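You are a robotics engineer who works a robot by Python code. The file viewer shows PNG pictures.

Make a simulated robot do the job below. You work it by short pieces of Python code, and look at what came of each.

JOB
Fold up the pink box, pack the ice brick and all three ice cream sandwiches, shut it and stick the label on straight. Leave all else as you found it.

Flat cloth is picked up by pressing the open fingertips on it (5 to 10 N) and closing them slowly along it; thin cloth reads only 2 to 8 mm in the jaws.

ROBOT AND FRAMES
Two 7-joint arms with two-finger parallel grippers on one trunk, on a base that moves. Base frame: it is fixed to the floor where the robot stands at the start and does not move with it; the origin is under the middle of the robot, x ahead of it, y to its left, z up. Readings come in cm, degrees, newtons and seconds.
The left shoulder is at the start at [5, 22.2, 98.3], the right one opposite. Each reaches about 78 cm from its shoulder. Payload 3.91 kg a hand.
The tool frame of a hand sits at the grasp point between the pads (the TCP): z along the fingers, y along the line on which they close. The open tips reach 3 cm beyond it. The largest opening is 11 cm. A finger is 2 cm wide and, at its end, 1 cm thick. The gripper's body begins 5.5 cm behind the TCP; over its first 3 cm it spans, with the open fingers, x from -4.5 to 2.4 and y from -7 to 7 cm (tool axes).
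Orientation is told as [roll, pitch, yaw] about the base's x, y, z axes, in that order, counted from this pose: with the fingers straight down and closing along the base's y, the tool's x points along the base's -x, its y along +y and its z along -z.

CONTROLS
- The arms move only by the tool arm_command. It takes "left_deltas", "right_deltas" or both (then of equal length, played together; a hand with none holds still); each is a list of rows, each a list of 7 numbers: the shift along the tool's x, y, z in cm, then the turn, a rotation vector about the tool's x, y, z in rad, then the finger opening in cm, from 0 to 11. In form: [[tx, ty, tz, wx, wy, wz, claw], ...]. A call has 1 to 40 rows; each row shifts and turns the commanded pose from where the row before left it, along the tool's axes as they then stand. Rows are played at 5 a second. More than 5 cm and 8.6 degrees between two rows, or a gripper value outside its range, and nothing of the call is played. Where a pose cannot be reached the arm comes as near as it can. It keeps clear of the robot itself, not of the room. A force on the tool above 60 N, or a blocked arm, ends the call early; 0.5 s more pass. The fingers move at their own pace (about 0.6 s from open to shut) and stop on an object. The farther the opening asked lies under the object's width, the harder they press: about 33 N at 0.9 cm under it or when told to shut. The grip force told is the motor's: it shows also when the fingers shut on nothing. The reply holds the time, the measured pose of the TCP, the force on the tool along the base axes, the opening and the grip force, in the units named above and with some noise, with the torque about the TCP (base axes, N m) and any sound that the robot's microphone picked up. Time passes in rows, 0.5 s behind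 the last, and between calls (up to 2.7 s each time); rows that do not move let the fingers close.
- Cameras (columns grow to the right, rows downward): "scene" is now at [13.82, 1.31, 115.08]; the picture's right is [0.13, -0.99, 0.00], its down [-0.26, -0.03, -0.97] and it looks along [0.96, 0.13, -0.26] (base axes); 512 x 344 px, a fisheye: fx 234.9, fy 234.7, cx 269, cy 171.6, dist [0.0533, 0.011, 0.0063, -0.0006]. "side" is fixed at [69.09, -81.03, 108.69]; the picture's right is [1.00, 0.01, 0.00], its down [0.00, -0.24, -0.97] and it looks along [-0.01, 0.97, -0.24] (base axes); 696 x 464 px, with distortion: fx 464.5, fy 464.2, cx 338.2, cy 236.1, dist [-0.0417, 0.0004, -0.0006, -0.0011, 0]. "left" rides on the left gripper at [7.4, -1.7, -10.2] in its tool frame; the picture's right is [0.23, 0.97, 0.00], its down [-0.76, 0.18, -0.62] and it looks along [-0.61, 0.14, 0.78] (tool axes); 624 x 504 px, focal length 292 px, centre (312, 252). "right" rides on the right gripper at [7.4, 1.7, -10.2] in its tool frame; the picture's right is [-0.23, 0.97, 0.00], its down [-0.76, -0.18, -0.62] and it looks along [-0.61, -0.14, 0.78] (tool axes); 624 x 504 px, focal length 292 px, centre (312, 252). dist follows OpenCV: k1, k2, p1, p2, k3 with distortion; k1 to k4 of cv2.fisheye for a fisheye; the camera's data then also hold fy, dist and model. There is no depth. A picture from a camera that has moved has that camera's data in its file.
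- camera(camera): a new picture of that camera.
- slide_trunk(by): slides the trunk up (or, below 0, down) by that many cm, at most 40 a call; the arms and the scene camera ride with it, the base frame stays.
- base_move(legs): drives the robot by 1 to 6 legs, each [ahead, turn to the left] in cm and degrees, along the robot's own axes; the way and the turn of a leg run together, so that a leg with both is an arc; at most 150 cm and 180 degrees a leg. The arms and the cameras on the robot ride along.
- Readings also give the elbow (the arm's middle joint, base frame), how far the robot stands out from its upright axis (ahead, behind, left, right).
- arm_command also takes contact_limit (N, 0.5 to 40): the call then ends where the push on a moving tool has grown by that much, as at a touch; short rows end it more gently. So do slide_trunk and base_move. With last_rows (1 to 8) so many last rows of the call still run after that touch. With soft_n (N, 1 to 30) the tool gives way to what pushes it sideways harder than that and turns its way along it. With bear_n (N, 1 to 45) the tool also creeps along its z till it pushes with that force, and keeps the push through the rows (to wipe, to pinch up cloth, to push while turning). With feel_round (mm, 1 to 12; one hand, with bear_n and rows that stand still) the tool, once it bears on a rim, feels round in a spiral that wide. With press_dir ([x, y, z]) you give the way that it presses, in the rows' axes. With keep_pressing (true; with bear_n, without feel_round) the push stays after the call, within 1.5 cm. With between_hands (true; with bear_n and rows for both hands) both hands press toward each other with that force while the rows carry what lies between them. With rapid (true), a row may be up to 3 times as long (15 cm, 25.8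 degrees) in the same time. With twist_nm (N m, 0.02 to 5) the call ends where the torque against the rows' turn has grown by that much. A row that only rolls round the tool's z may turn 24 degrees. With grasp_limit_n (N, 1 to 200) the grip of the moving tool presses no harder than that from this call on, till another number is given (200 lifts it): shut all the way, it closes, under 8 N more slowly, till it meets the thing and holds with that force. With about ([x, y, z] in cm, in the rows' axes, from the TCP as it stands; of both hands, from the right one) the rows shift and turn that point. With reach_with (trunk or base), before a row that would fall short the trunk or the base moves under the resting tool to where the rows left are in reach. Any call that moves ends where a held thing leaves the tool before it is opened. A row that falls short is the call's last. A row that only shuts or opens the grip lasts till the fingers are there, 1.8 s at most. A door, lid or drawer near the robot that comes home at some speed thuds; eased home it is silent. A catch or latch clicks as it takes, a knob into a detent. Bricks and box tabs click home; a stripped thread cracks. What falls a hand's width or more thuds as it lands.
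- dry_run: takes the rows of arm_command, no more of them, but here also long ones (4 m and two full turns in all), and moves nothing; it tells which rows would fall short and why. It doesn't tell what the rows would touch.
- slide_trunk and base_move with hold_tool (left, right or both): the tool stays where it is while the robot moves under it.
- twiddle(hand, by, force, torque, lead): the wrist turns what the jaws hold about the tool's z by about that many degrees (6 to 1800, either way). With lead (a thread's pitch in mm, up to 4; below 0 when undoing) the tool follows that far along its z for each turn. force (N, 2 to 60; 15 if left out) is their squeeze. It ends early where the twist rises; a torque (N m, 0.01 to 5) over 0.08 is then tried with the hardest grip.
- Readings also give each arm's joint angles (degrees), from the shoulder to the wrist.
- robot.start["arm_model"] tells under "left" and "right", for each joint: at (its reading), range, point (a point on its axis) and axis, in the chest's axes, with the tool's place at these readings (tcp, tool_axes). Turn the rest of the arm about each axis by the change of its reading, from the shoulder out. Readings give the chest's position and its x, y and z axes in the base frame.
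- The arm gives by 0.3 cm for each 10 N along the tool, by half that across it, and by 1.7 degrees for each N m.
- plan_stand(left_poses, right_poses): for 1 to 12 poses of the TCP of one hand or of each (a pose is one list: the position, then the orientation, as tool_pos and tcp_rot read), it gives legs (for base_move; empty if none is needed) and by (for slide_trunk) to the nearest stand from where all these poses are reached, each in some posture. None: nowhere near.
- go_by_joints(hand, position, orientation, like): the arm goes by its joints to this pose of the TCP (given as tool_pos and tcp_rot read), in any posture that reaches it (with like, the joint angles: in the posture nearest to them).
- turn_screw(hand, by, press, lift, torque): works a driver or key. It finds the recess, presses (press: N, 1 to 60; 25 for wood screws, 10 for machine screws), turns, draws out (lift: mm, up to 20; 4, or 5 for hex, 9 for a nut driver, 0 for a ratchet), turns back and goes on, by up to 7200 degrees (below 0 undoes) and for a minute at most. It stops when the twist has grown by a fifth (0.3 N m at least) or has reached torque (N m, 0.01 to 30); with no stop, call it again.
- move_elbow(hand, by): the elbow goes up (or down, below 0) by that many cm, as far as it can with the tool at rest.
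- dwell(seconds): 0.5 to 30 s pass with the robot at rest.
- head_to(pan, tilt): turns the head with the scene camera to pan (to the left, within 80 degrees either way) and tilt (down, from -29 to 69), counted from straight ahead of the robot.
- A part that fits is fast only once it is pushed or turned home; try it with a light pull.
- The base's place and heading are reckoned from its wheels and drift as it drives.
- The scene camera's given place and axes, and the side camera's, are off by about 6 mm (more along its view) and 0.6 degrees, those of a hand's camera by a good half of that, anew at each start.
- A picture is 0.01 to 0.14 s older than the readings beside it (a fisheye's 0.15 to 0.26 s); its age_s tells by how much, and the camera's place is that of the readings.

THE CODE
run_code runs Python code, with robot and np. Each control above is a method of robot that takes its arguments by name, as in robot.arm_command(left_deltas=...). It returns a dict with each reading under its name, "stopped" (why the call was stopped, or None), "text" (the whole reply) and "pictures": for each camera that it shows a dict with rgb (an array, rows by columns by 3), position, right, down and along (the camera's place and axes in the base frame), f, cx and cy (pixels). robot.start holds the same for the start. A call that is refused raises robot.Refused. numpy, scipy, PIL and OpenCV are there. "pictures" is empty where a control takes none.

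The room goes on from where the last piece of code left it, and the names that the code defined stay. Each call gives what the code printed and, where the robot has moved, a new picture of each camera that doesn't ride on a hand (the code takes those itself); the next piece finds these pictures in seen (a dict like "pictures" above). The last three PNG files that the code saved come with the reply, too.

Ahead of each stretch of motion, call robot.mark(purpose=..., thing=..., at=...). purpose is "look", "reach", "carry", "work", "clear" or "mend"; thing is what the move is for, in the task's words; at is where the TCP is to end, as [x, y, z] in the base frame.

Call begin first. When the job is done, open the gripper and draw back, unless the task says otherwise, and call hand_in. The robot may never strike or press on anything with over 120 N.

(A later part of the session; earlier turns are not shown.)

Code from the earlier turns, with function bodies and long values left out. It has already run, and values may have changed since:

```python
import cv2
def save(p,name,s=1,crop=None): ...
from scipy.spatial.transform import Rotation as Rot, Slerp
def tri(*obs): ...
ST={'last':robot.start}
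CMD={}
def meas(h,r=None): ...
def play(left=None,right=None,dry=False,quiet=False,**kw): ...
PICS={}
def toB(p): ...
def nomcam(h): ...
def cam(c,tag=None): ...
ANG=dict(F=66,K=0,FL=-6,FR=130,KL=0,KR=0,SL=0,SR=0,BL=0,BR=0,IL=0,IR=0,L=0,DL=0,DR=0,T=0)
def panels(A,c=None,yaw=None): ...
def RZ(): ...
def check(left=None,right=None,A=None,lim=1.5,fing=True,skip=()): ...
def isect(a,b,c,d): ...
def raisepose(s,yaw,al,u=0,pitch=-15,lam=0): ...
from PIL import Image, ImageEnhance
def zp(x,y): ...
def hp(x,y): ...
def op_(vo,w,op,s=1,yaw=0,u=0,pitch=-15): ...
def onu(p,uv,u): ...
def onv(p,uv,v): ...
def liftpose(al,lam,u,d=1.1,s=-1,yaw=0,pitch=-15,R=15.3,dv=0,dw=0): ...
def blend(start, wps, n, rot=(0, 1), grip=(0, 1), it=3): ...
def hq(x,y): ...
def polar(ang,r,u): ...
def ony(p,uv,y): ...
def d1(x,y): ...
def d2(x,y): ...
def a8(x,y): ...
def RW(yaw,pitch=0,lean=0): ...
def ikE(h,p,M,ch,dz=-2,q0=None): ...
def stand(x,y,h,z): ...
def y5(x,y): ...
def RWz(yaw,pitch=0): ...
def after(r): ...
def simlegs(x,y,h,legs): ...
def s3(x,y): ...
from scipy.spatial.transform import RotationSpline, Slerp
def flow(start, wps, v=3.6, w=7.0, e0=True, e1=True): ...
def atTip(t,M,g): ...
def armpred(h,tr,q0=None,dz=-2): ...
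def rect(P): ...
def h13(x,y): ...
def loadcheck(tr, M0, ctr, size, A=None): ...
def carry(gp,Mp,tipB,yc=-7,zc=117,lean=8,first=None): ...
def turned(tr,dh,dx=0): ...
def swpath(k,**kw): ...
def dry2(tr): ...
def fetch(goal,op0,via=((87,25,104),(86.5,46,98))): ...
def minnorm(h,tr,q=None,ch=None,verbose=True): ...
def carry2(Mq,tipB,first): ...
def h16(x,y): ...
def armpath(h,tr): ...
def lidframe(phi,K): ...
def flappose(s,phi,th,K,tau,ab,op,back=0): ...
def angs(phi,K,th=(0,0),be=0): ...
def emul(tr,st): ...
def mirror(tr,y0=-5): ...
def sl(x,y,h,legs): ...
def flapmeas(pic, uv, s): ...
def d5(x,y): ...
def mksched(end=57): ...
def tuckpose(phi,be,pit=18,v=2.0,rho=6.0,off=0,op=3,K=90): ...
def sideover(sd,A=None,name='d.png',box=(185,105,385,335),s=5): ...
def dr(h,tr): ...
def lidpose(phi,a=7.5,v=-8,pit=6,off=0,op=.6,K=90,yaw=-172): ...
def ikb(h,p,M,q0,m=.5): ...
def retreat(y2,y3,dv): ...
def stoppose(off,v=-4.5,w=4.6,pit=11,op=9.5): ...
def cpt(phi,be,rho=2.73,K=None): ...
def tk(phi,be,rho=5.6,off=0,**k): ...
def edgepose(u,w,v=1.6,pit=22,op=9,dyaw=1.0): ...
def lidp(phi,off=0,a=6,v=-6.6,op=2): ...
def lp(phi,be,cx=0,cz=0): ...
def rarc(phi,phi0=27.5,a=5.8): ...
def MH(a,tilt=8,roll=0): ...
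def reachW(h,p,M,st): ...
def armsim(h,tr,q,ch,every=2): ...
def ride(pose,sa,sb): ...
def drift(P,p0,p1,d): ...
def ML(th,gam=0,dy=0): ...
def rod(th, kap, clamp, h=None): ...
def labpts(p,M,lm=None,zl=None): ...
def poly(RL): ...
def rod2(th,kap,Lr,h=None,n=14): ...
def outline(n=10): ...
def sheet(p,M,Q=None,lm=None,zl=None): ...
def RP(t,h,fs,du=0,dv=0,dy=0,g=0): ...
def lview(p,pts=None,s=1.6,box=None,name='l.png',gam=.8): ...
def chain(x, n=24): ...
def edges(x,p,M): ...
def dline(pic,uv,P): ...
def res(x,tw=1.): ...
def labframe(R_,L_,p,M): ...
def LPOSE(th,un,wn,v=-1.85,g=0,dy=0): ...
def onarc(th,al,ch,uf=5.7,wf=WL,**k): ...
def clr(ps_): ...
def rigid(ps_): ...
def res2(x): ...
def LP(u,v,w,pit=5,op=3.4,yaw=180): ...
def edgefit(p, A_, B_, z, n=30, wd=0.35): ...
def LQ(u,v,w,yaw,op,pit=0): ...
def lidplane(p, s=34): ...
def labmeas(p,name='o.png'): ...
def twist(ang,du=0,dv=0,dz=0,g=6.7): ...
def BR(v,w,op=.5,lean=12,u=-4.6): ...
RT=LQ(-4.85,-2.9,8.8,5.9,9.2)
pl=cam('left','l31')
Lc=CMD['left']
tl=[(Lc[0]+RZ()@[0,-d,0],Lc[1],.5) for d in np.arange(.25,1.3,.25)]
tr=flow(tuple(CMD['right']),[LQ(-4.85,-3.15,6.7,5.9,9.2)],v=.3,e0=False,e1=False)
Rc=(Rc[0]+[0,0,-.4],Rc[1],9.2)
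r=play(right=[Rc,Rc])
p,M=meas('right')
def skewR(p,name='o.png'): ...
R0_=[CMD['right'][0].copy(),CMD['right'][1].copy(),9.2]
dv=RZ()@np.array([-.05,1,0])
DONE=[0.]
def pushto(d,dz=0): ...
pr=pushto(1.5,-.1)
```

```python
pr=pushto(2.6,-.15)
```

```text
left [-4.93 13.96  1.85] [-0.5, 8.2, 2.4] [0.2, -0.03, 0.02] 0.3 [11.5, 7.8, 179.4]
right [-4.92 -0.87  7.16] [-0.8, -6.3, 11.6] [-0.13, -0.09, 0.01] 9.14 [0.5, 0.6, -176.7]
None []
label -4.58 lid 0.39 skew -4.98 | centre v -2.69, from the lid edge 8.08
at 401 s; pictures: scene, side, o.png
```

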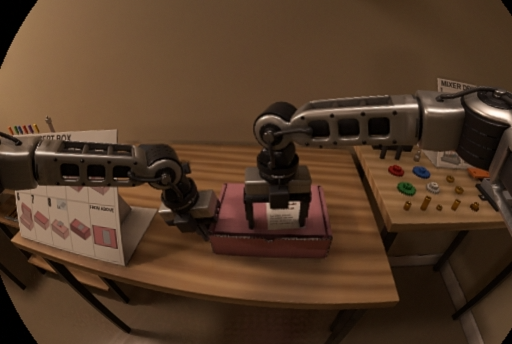

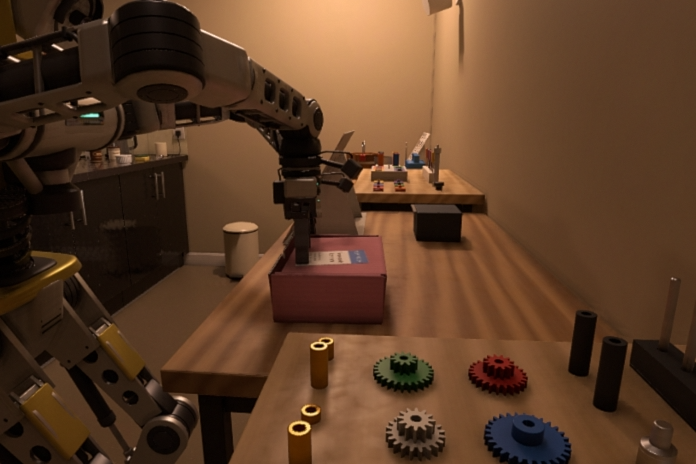

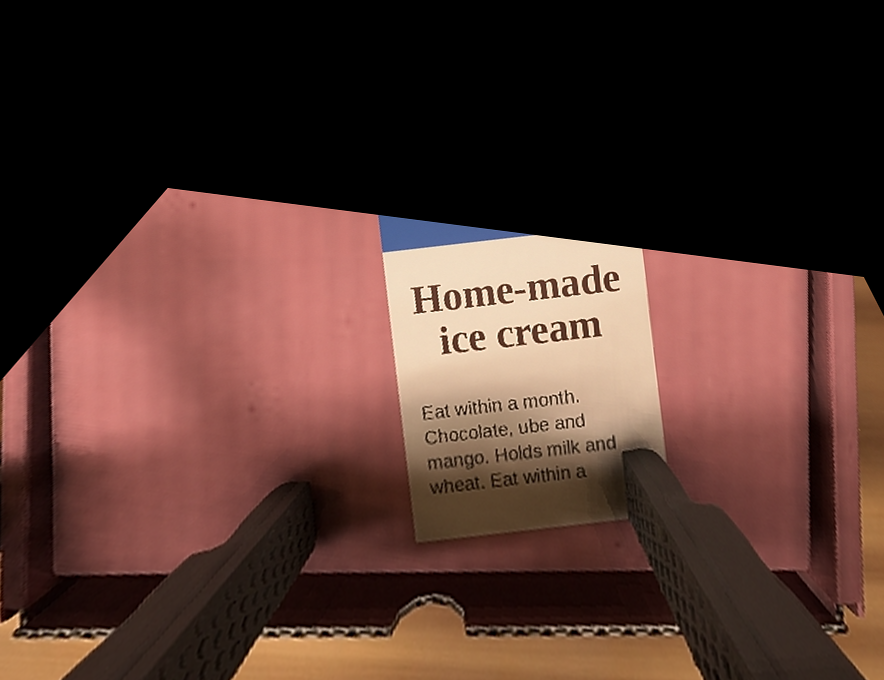

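```python
for k,nm in(('R81','a.png'),('R84','b.png'),('R85','c.png')):
    save(PICS[k],nm,1.3);print(k,PICS[k]['position'])
```

```text
R81 [ 64.41  -7.72 114.39]
R84 [ 75.93 -24.13 110.72]
R85 [ 67.4  -22.68 111.18]
at 401 s; pictures: a.png, b.png, c.png
```

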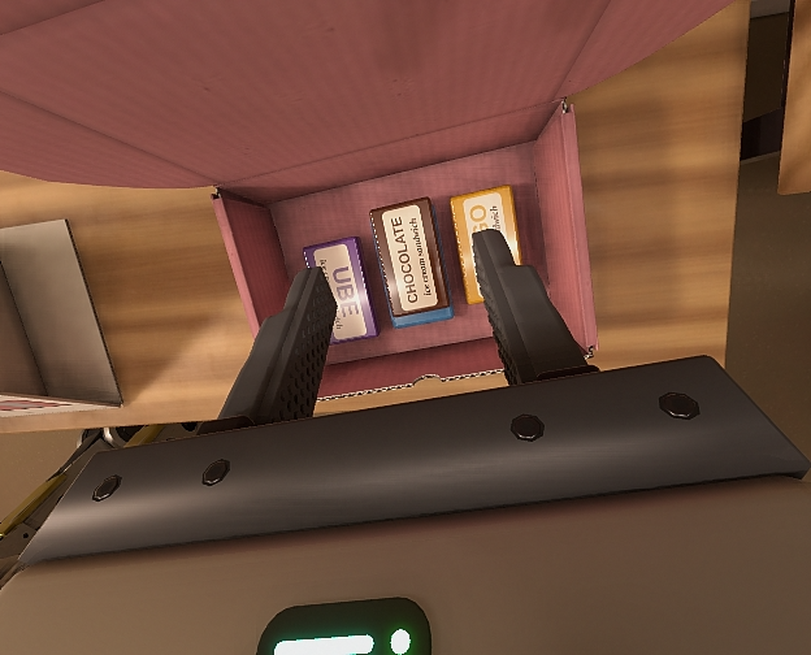

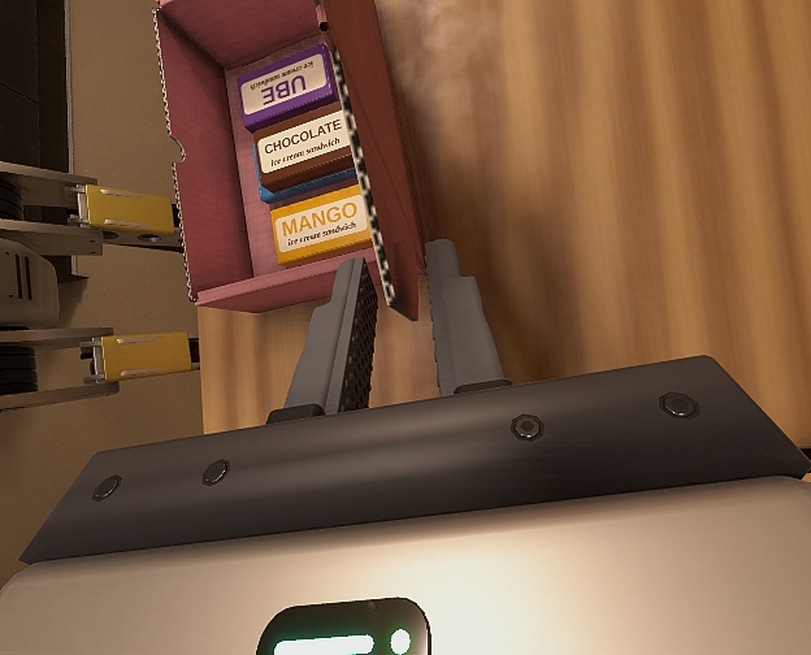

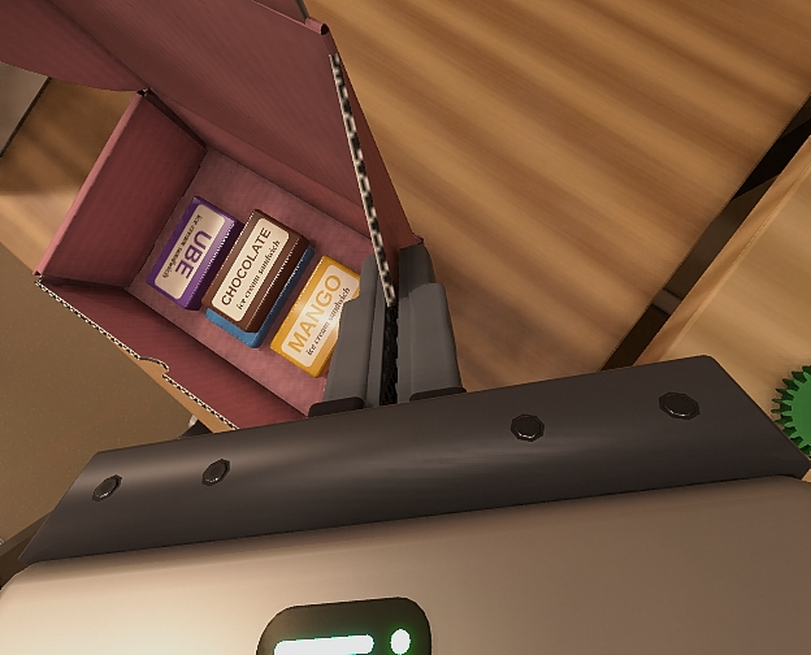

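```python
q=lambda x,y:(x/1.3-.5,y/1.3-.5)
print(tri((PICS['R84'],*q(259,140)),(PICS['R85'],*q(214,300)),(PICS['R81'],*q(396,310))))
print(tri((PICS['R84'],*q(264,174)),(PICS['R85'],*q(239,319)),(PICS['R81'],*q(440,303))))
```

```text
(array([59.43, -3.07, 82.42]), [0.12, 0.4, 0.29])
(array([59.7 , -6.74, 83.43]), [0.19, 0.35, 0.47])
at 401 s; pictures: none, as the robot has not moved
```

```python
Rc=[CMD['right'][0].copy(),CMD['right'][1].copy(),9.2]
cands=[Rc[0]+Rc[1]@[0,s*5.1,3] for s in(1,-1)];pv=min(cands,key=lambda x:x[1])
def lean(a,dz,d):
    R_=Rot.from_rotvec(RZ()@[np.radians(a),0,0]).as_matrix();return (pv+R_@(Rc[0]-pv)+[0,0,dz]+d*dv,R_@Rc[1],9.2)
tr=[lean(3.5*x,-.8*x,.2*x) for x in np.linspace(0,1,5)[1:]]+[lean(3.5,-.8,.2+d) for d in np.arange(.25,1.3,.25)]
robot.mark(purpose='mend',thing='label (push it straight)',at=[float(x) for x in tr[-1][0]])
r=play(right=tr,quiet=True)
def rep():
    r=ST['last']
    for h in('left','right'):
        p,M=meas(h);print(h,toB(p+3*M[:,2]).round(2),r[h+'_force'],r[h+'_moment'],r[h+'_gripper_width'],r[h+'_tcp_rot'])
    print(r['stopped'],[l for l in r['text'].split('\n')[18:] if not l.startswith(('left j','right j','trunk','robot','stands','chest','head','stops'))])
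rep();pr=cam('right');save(lidplane(pr)[0],'o.png',1)
```

```text
left [-4.95 13.95  1.85] [0.2, 8.0, 1.3] [0.2, 0.0, 0.01] 0.3 [11.6, 7.7, 179.5]
right [-4.72  0.15  7.22] [-1.6, -13.7, 22.0] [-1.47, -0.25, -0.19] 9.36 [-0.1, 1.3, -177.3]
None []
at 403 s; pictures: scene, side, o.png
```

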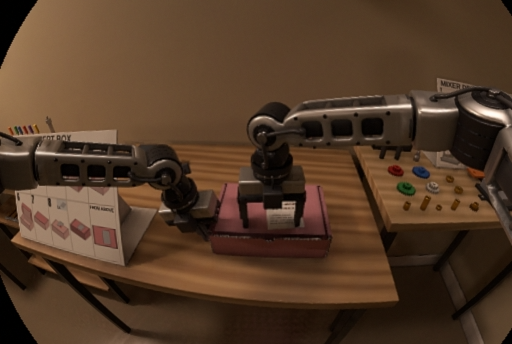

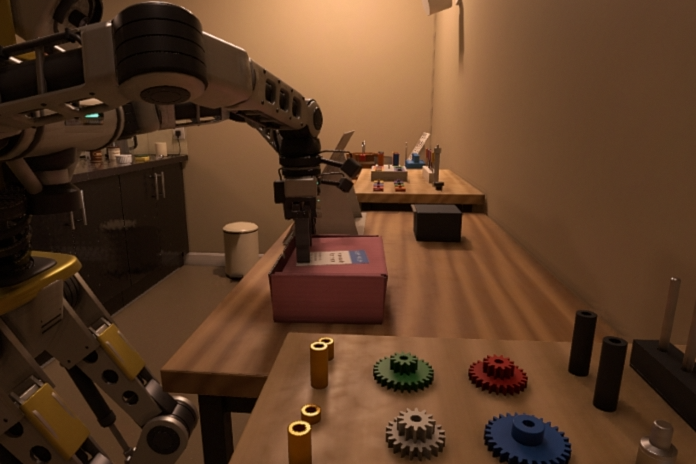

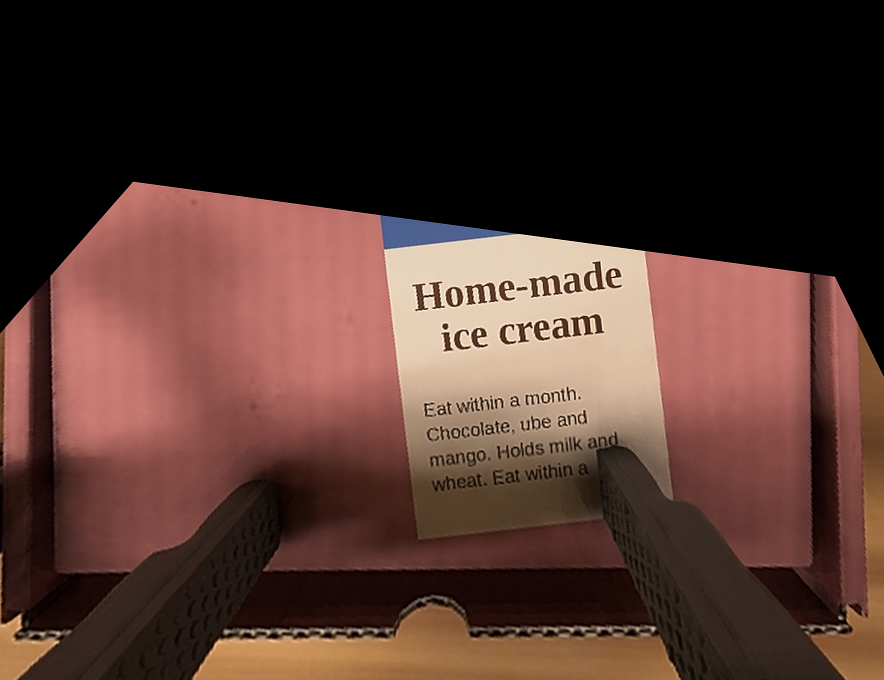

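```python
Rc=[CMD['right'][0].copy(),CMD['right'][1].copy(),9.2];Lc=[CMD['left'][0].copy(),CMD['left'][1].copy(),.5]
A_=LQ(-4.75,.1,7.5,5.9,9.2)
tr=[(Rc[0]+x*(A_[0]-Rc[0]),Slerp([0,1],Rot.from_matrix([Rc[1],A_[1]]))(x).as_matrix(),9.2) for x in(.35,.7,1)]
P1=LQ(-.2,-2.5,7.0,5.9,3.6);P2=LQ(3.9,-2.1,7.1,5.9,3.6)
tr+=flow(tr[-1],[LQ(-4.3,-.2,8.6,5.9,7),LQ(-1,-2.2,8.9,5.9,3.6),LQ(-.2,-2.5,8.0,5.9,3.6)],v=1.4,e0=False)
tr+=[LQ(-.2,-2.5,w_,5.9,3.6) for w_ in(7.6,7.3,7.0,7.0,7.0)]
n1=len(tr)
tl=[(Lc[0]+RZ()@[0,d,0],Lc[1],.5) for d in(.3,.6,1.0)]
LE=atTip([51,12,101],RZ()@RW(180,20),6)
tl+=flow(tl[-1],[(BR(15.5,6)[0],None,.8),(BR(16.5,13,u=-8)[0],None,3),LE],v=3.2,e0=False)
print(n1,len(tl));check(left=tl,right=tr,lim=1.0,fing=False);armpath('left',tl)
rr=play(left=tl,right=tr,dry=True)
if 'every row' in rr['text']:
    robot.mark(purpose='work',thing='label (press it down)',at=[float(x) for x in P1[0]])
    r=play(left=tl,right=tr,quiet=True);rep()
    if not r['stopped']:
        tr=flow(tuple(CMD['right']),[LQ(.1,-2.5,8.3,5.9,3.6),LQ(3.4,-2.15,8.6,5.9,3.6),LQ(3.9,-2.1,8.0,5.9,3.6)],v=1.4)+[LQ(3.9,-2.1,w_,5.9,3.6) for w_ in(7.7,7.4,7.1,7.1,7.1)]
        robot.mark(purpose='work',thing='label (press it down)',at=[float(x) for x in P2[0]])
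        r=play(right=tr,quiet=True);rep()
    pr=cam('right');fr=lview(pr,None,name='r.png')
```

```text
14 13
near: {'right fing-LEFT': (1.9, 0), 'right body-LEFT': (2.0, 0)}
arm: card 14.3 lid 17.3 elbow z [114. 115. 119. 122. 124.]
every row is in reach
left [-17.19  16.49  20.93] [-0.3, 0.7, -0.1] [0.0, -0.01, 0.01] 6.04 [0.0, 19.9, 177.7]
right [-0.13 -2.39  7.39] [-1.3, 0.4, 8.3] [-0.14, -0.08, -0.06] 3.63 [0.0, 0.3, -176.5]
None []
left [-17.17  16.49  20.94] [0.5, 0.1, -0.1] [-0.04, -0.01, 0.01] 6.04 [0.0, 19.9, 177.7]
right [ 3.77 -2.03  7.48] [-2.4, -0.4, 9.1] [-0.16, -0.06, 0.0] 3.64 [0.0, 0.3, -176.6]
None ['right_elbow: [51.47, -28.18, 113.56]']
at 410 s; pictures: scene, side, r.png
```

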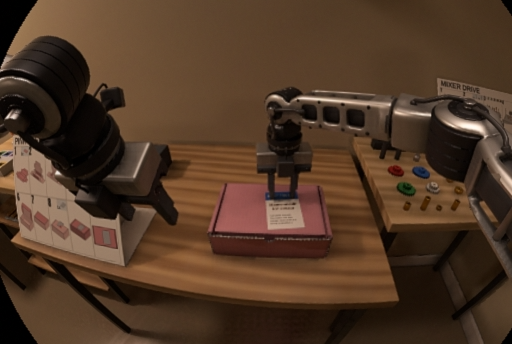

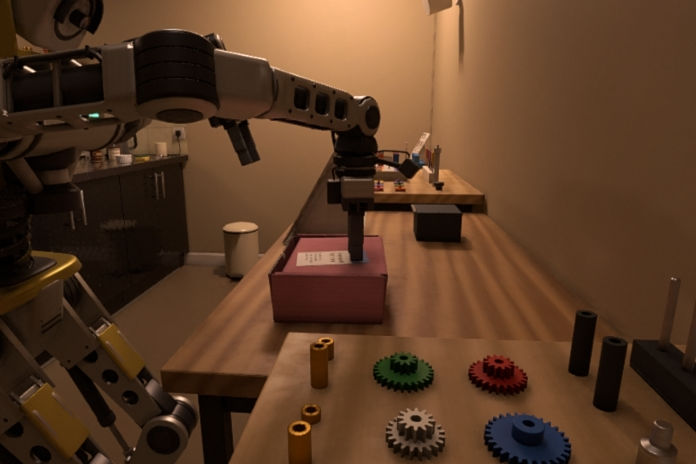

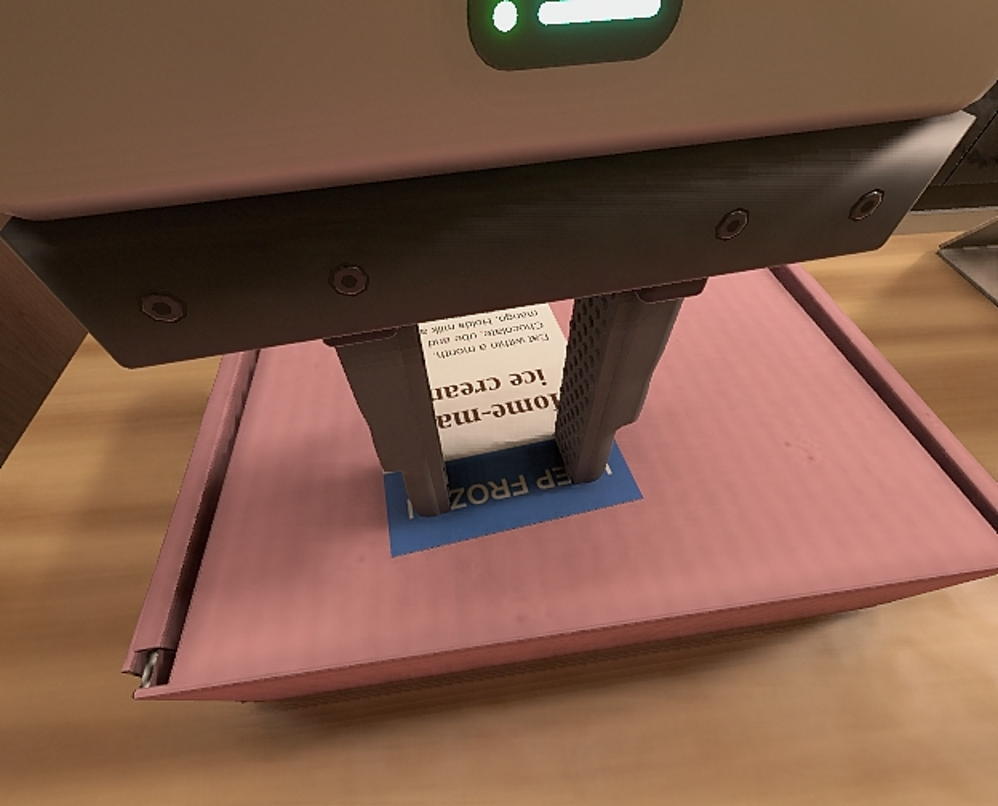

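```python
Rc=CMD['right']
RE=atTip([57,-19,102],RZ()@RW(180,18),6)
tr=flow(tuple(Rc),[(Rc[0]+[0,0,3],Rc[1],3.8),(Rc[0]+[-3.5,-3,10],None,5),RE])
check(right=tr,lim=1,fing=False);ok=dr('right',tr);print(ok)
if 'every row' in ok:
    robot.mark(purpose='clear',thing='pink box with its label',at=[float(x) for x in RE[0]])
    r=play(right=tr);print(r['text'])
ps=cam('scene','sE');pd=cam('side','dE');pr=cam('right','rE')
save((255*(np.array(Image.fromarray(ps['rgb']).crop((195,165,355,275)).resize((1120,770),Image.BICUBIC))/255.)**.8).astype(np.uint8),'s.png',1)
save(np.array(Image.fromarray(pd['rgb']).crop((235,175,485,345)).resize((1125,765),Image.BICUBIC)),'d.png',1)
fr=lview(pr,None,name='r.png')
```

```text
near: {}
every row is in reach
t=412.3 stop=None
 L pos [50.05, 12.24, 103.85] rot [0.1, 19.8, 177.7] F [0.5, 0.7, 0.4] w 6.04 gf 0.1
 R pos [56.05, -19.08, 104.78] rot [-0.4, 17.9, 177.6] F [0.2, -0.4, -0.9] w 5.98 gf 0.1
  >right joints allow a turn about the tool's z of: [90.0, -250.0]
  >stops so far: 2, the hardest at 72 N
t: 412.3
left_tool_pos: [50.05, 12.24, 103.85]
left_tcp_rot: [0.1, 19.8, 177.7]
left_force: [0.5, 0.7, 0.4]
left_moment: [-0.01, -0.02, 0.04]
left_gripper_width: 6.04
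left_grasp_force: 0.1
left_joint angles: [134.3, 51.7, -108.1, 135.9, -78.2, 79.4, 77.8]
left_elbow: [35.79, 40.23, 123.65]
right_tool_pos: [56.05, -19.08, 104.78]
right_tcp_rot: [-0.4, 17.9, 177.6]
right_force: [0.2, -0.4, -0.9]
right_moment: [0.0, -0.02, -0.01]
right_gripper_width: 5.98
right_grasp_force: 0.1
right_joint angles: [125.1, 45.3, -102.5, 122.0, -79.9, 84.2, 77.9]
right_elbow: [40.69, -46.29, 122.19]
right joints allow a turn about the tool's z of: [90.0, -250.0]
trunk travel left (down, up): [-34.4, 13.9]
robot x, y, heading: [16.62, -4.12, 0.8]
stands out: [45.1, 29.3, 50.9, 48.4]
chest position: [16.66, -4.62, 110.23]
chest axes: [[0.9999, 0.0157, 0.0], [-0.0157, 0.9999, 0.0], [0.0, 0.0, 1.0]]
head pan, tilt: [-0.1, 35.0]
stops so far: 2, the hardest at 72 N
at 412 s; pictures: scene, side, s.png, d.png, r.png
```

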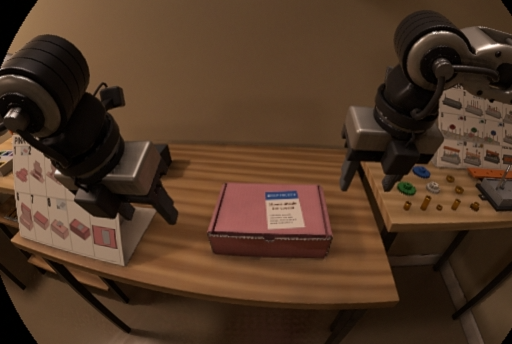

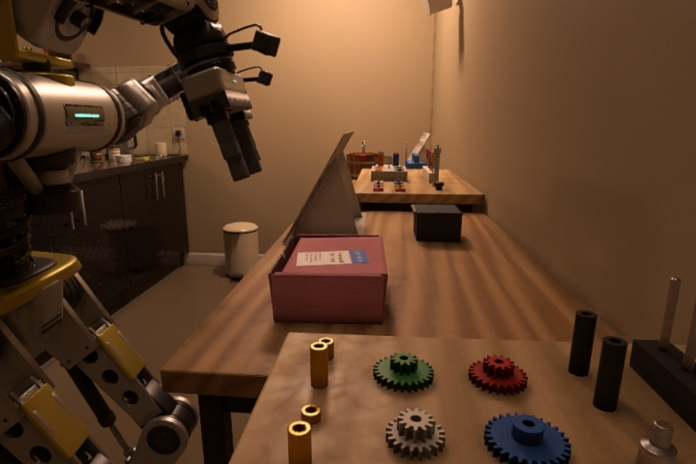

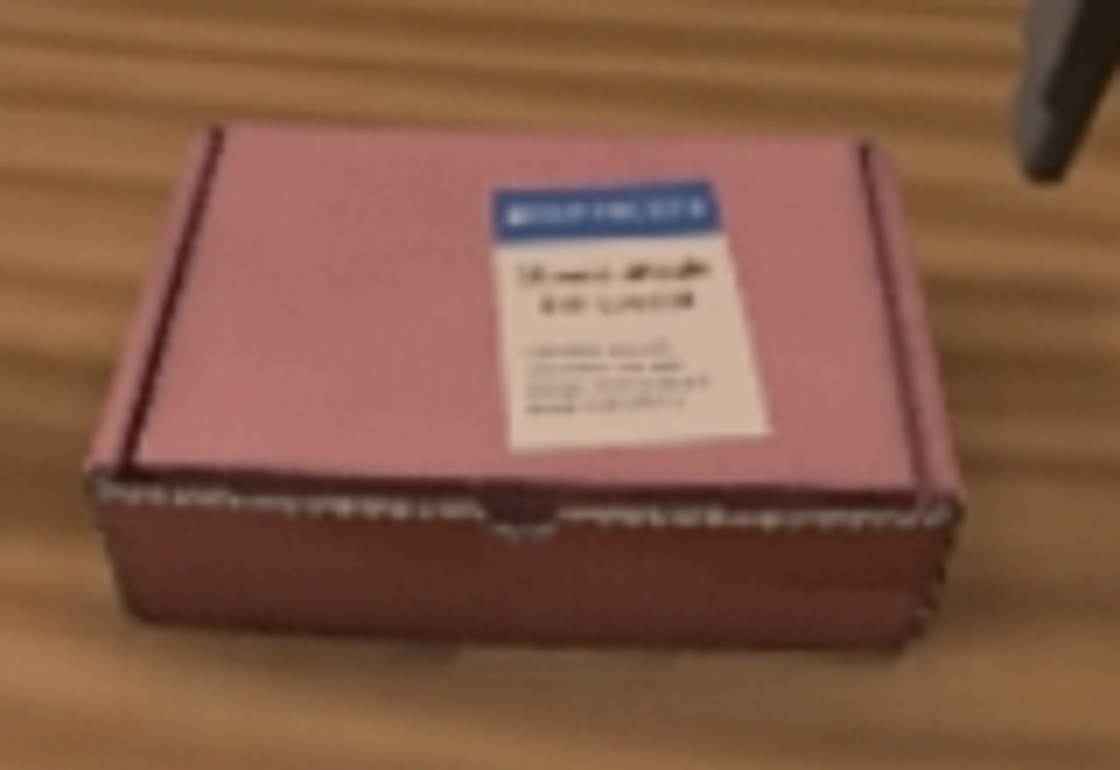

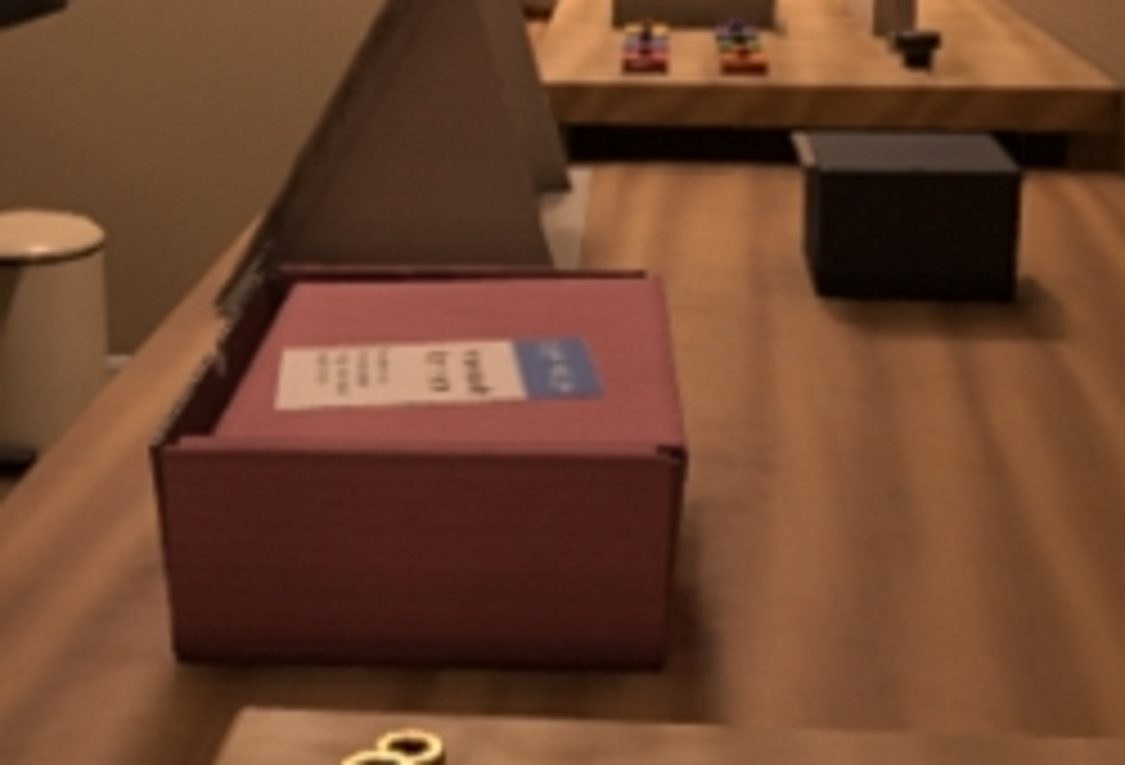

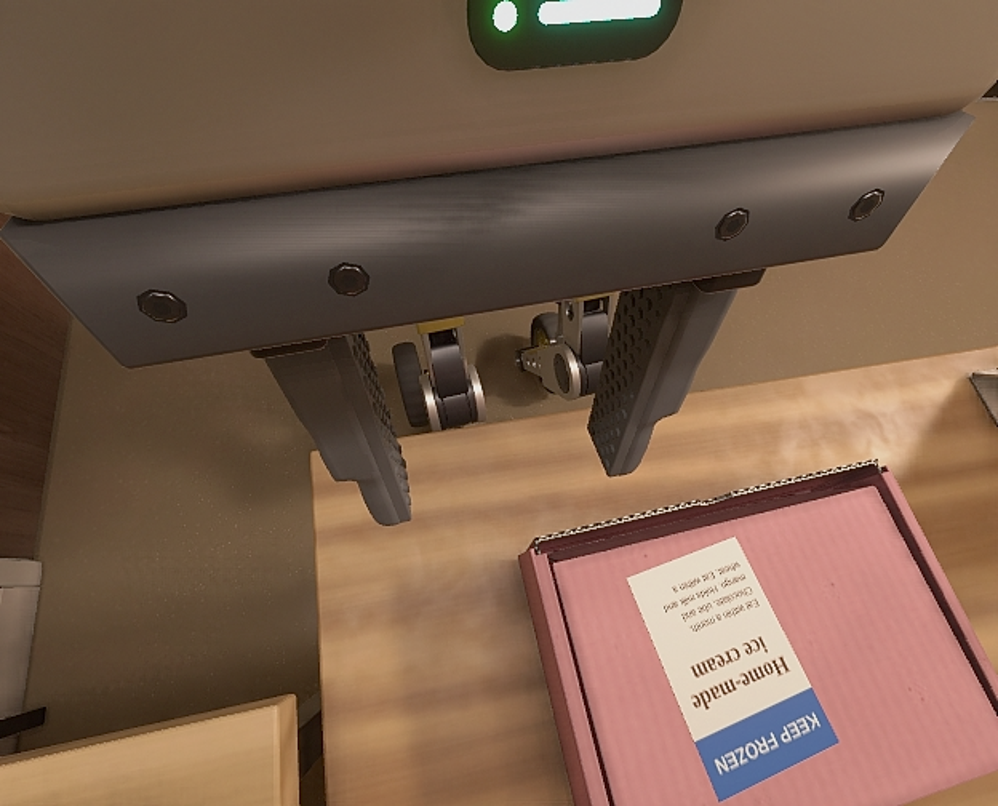

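Request:
hand_in()

```text
Handed in.
```

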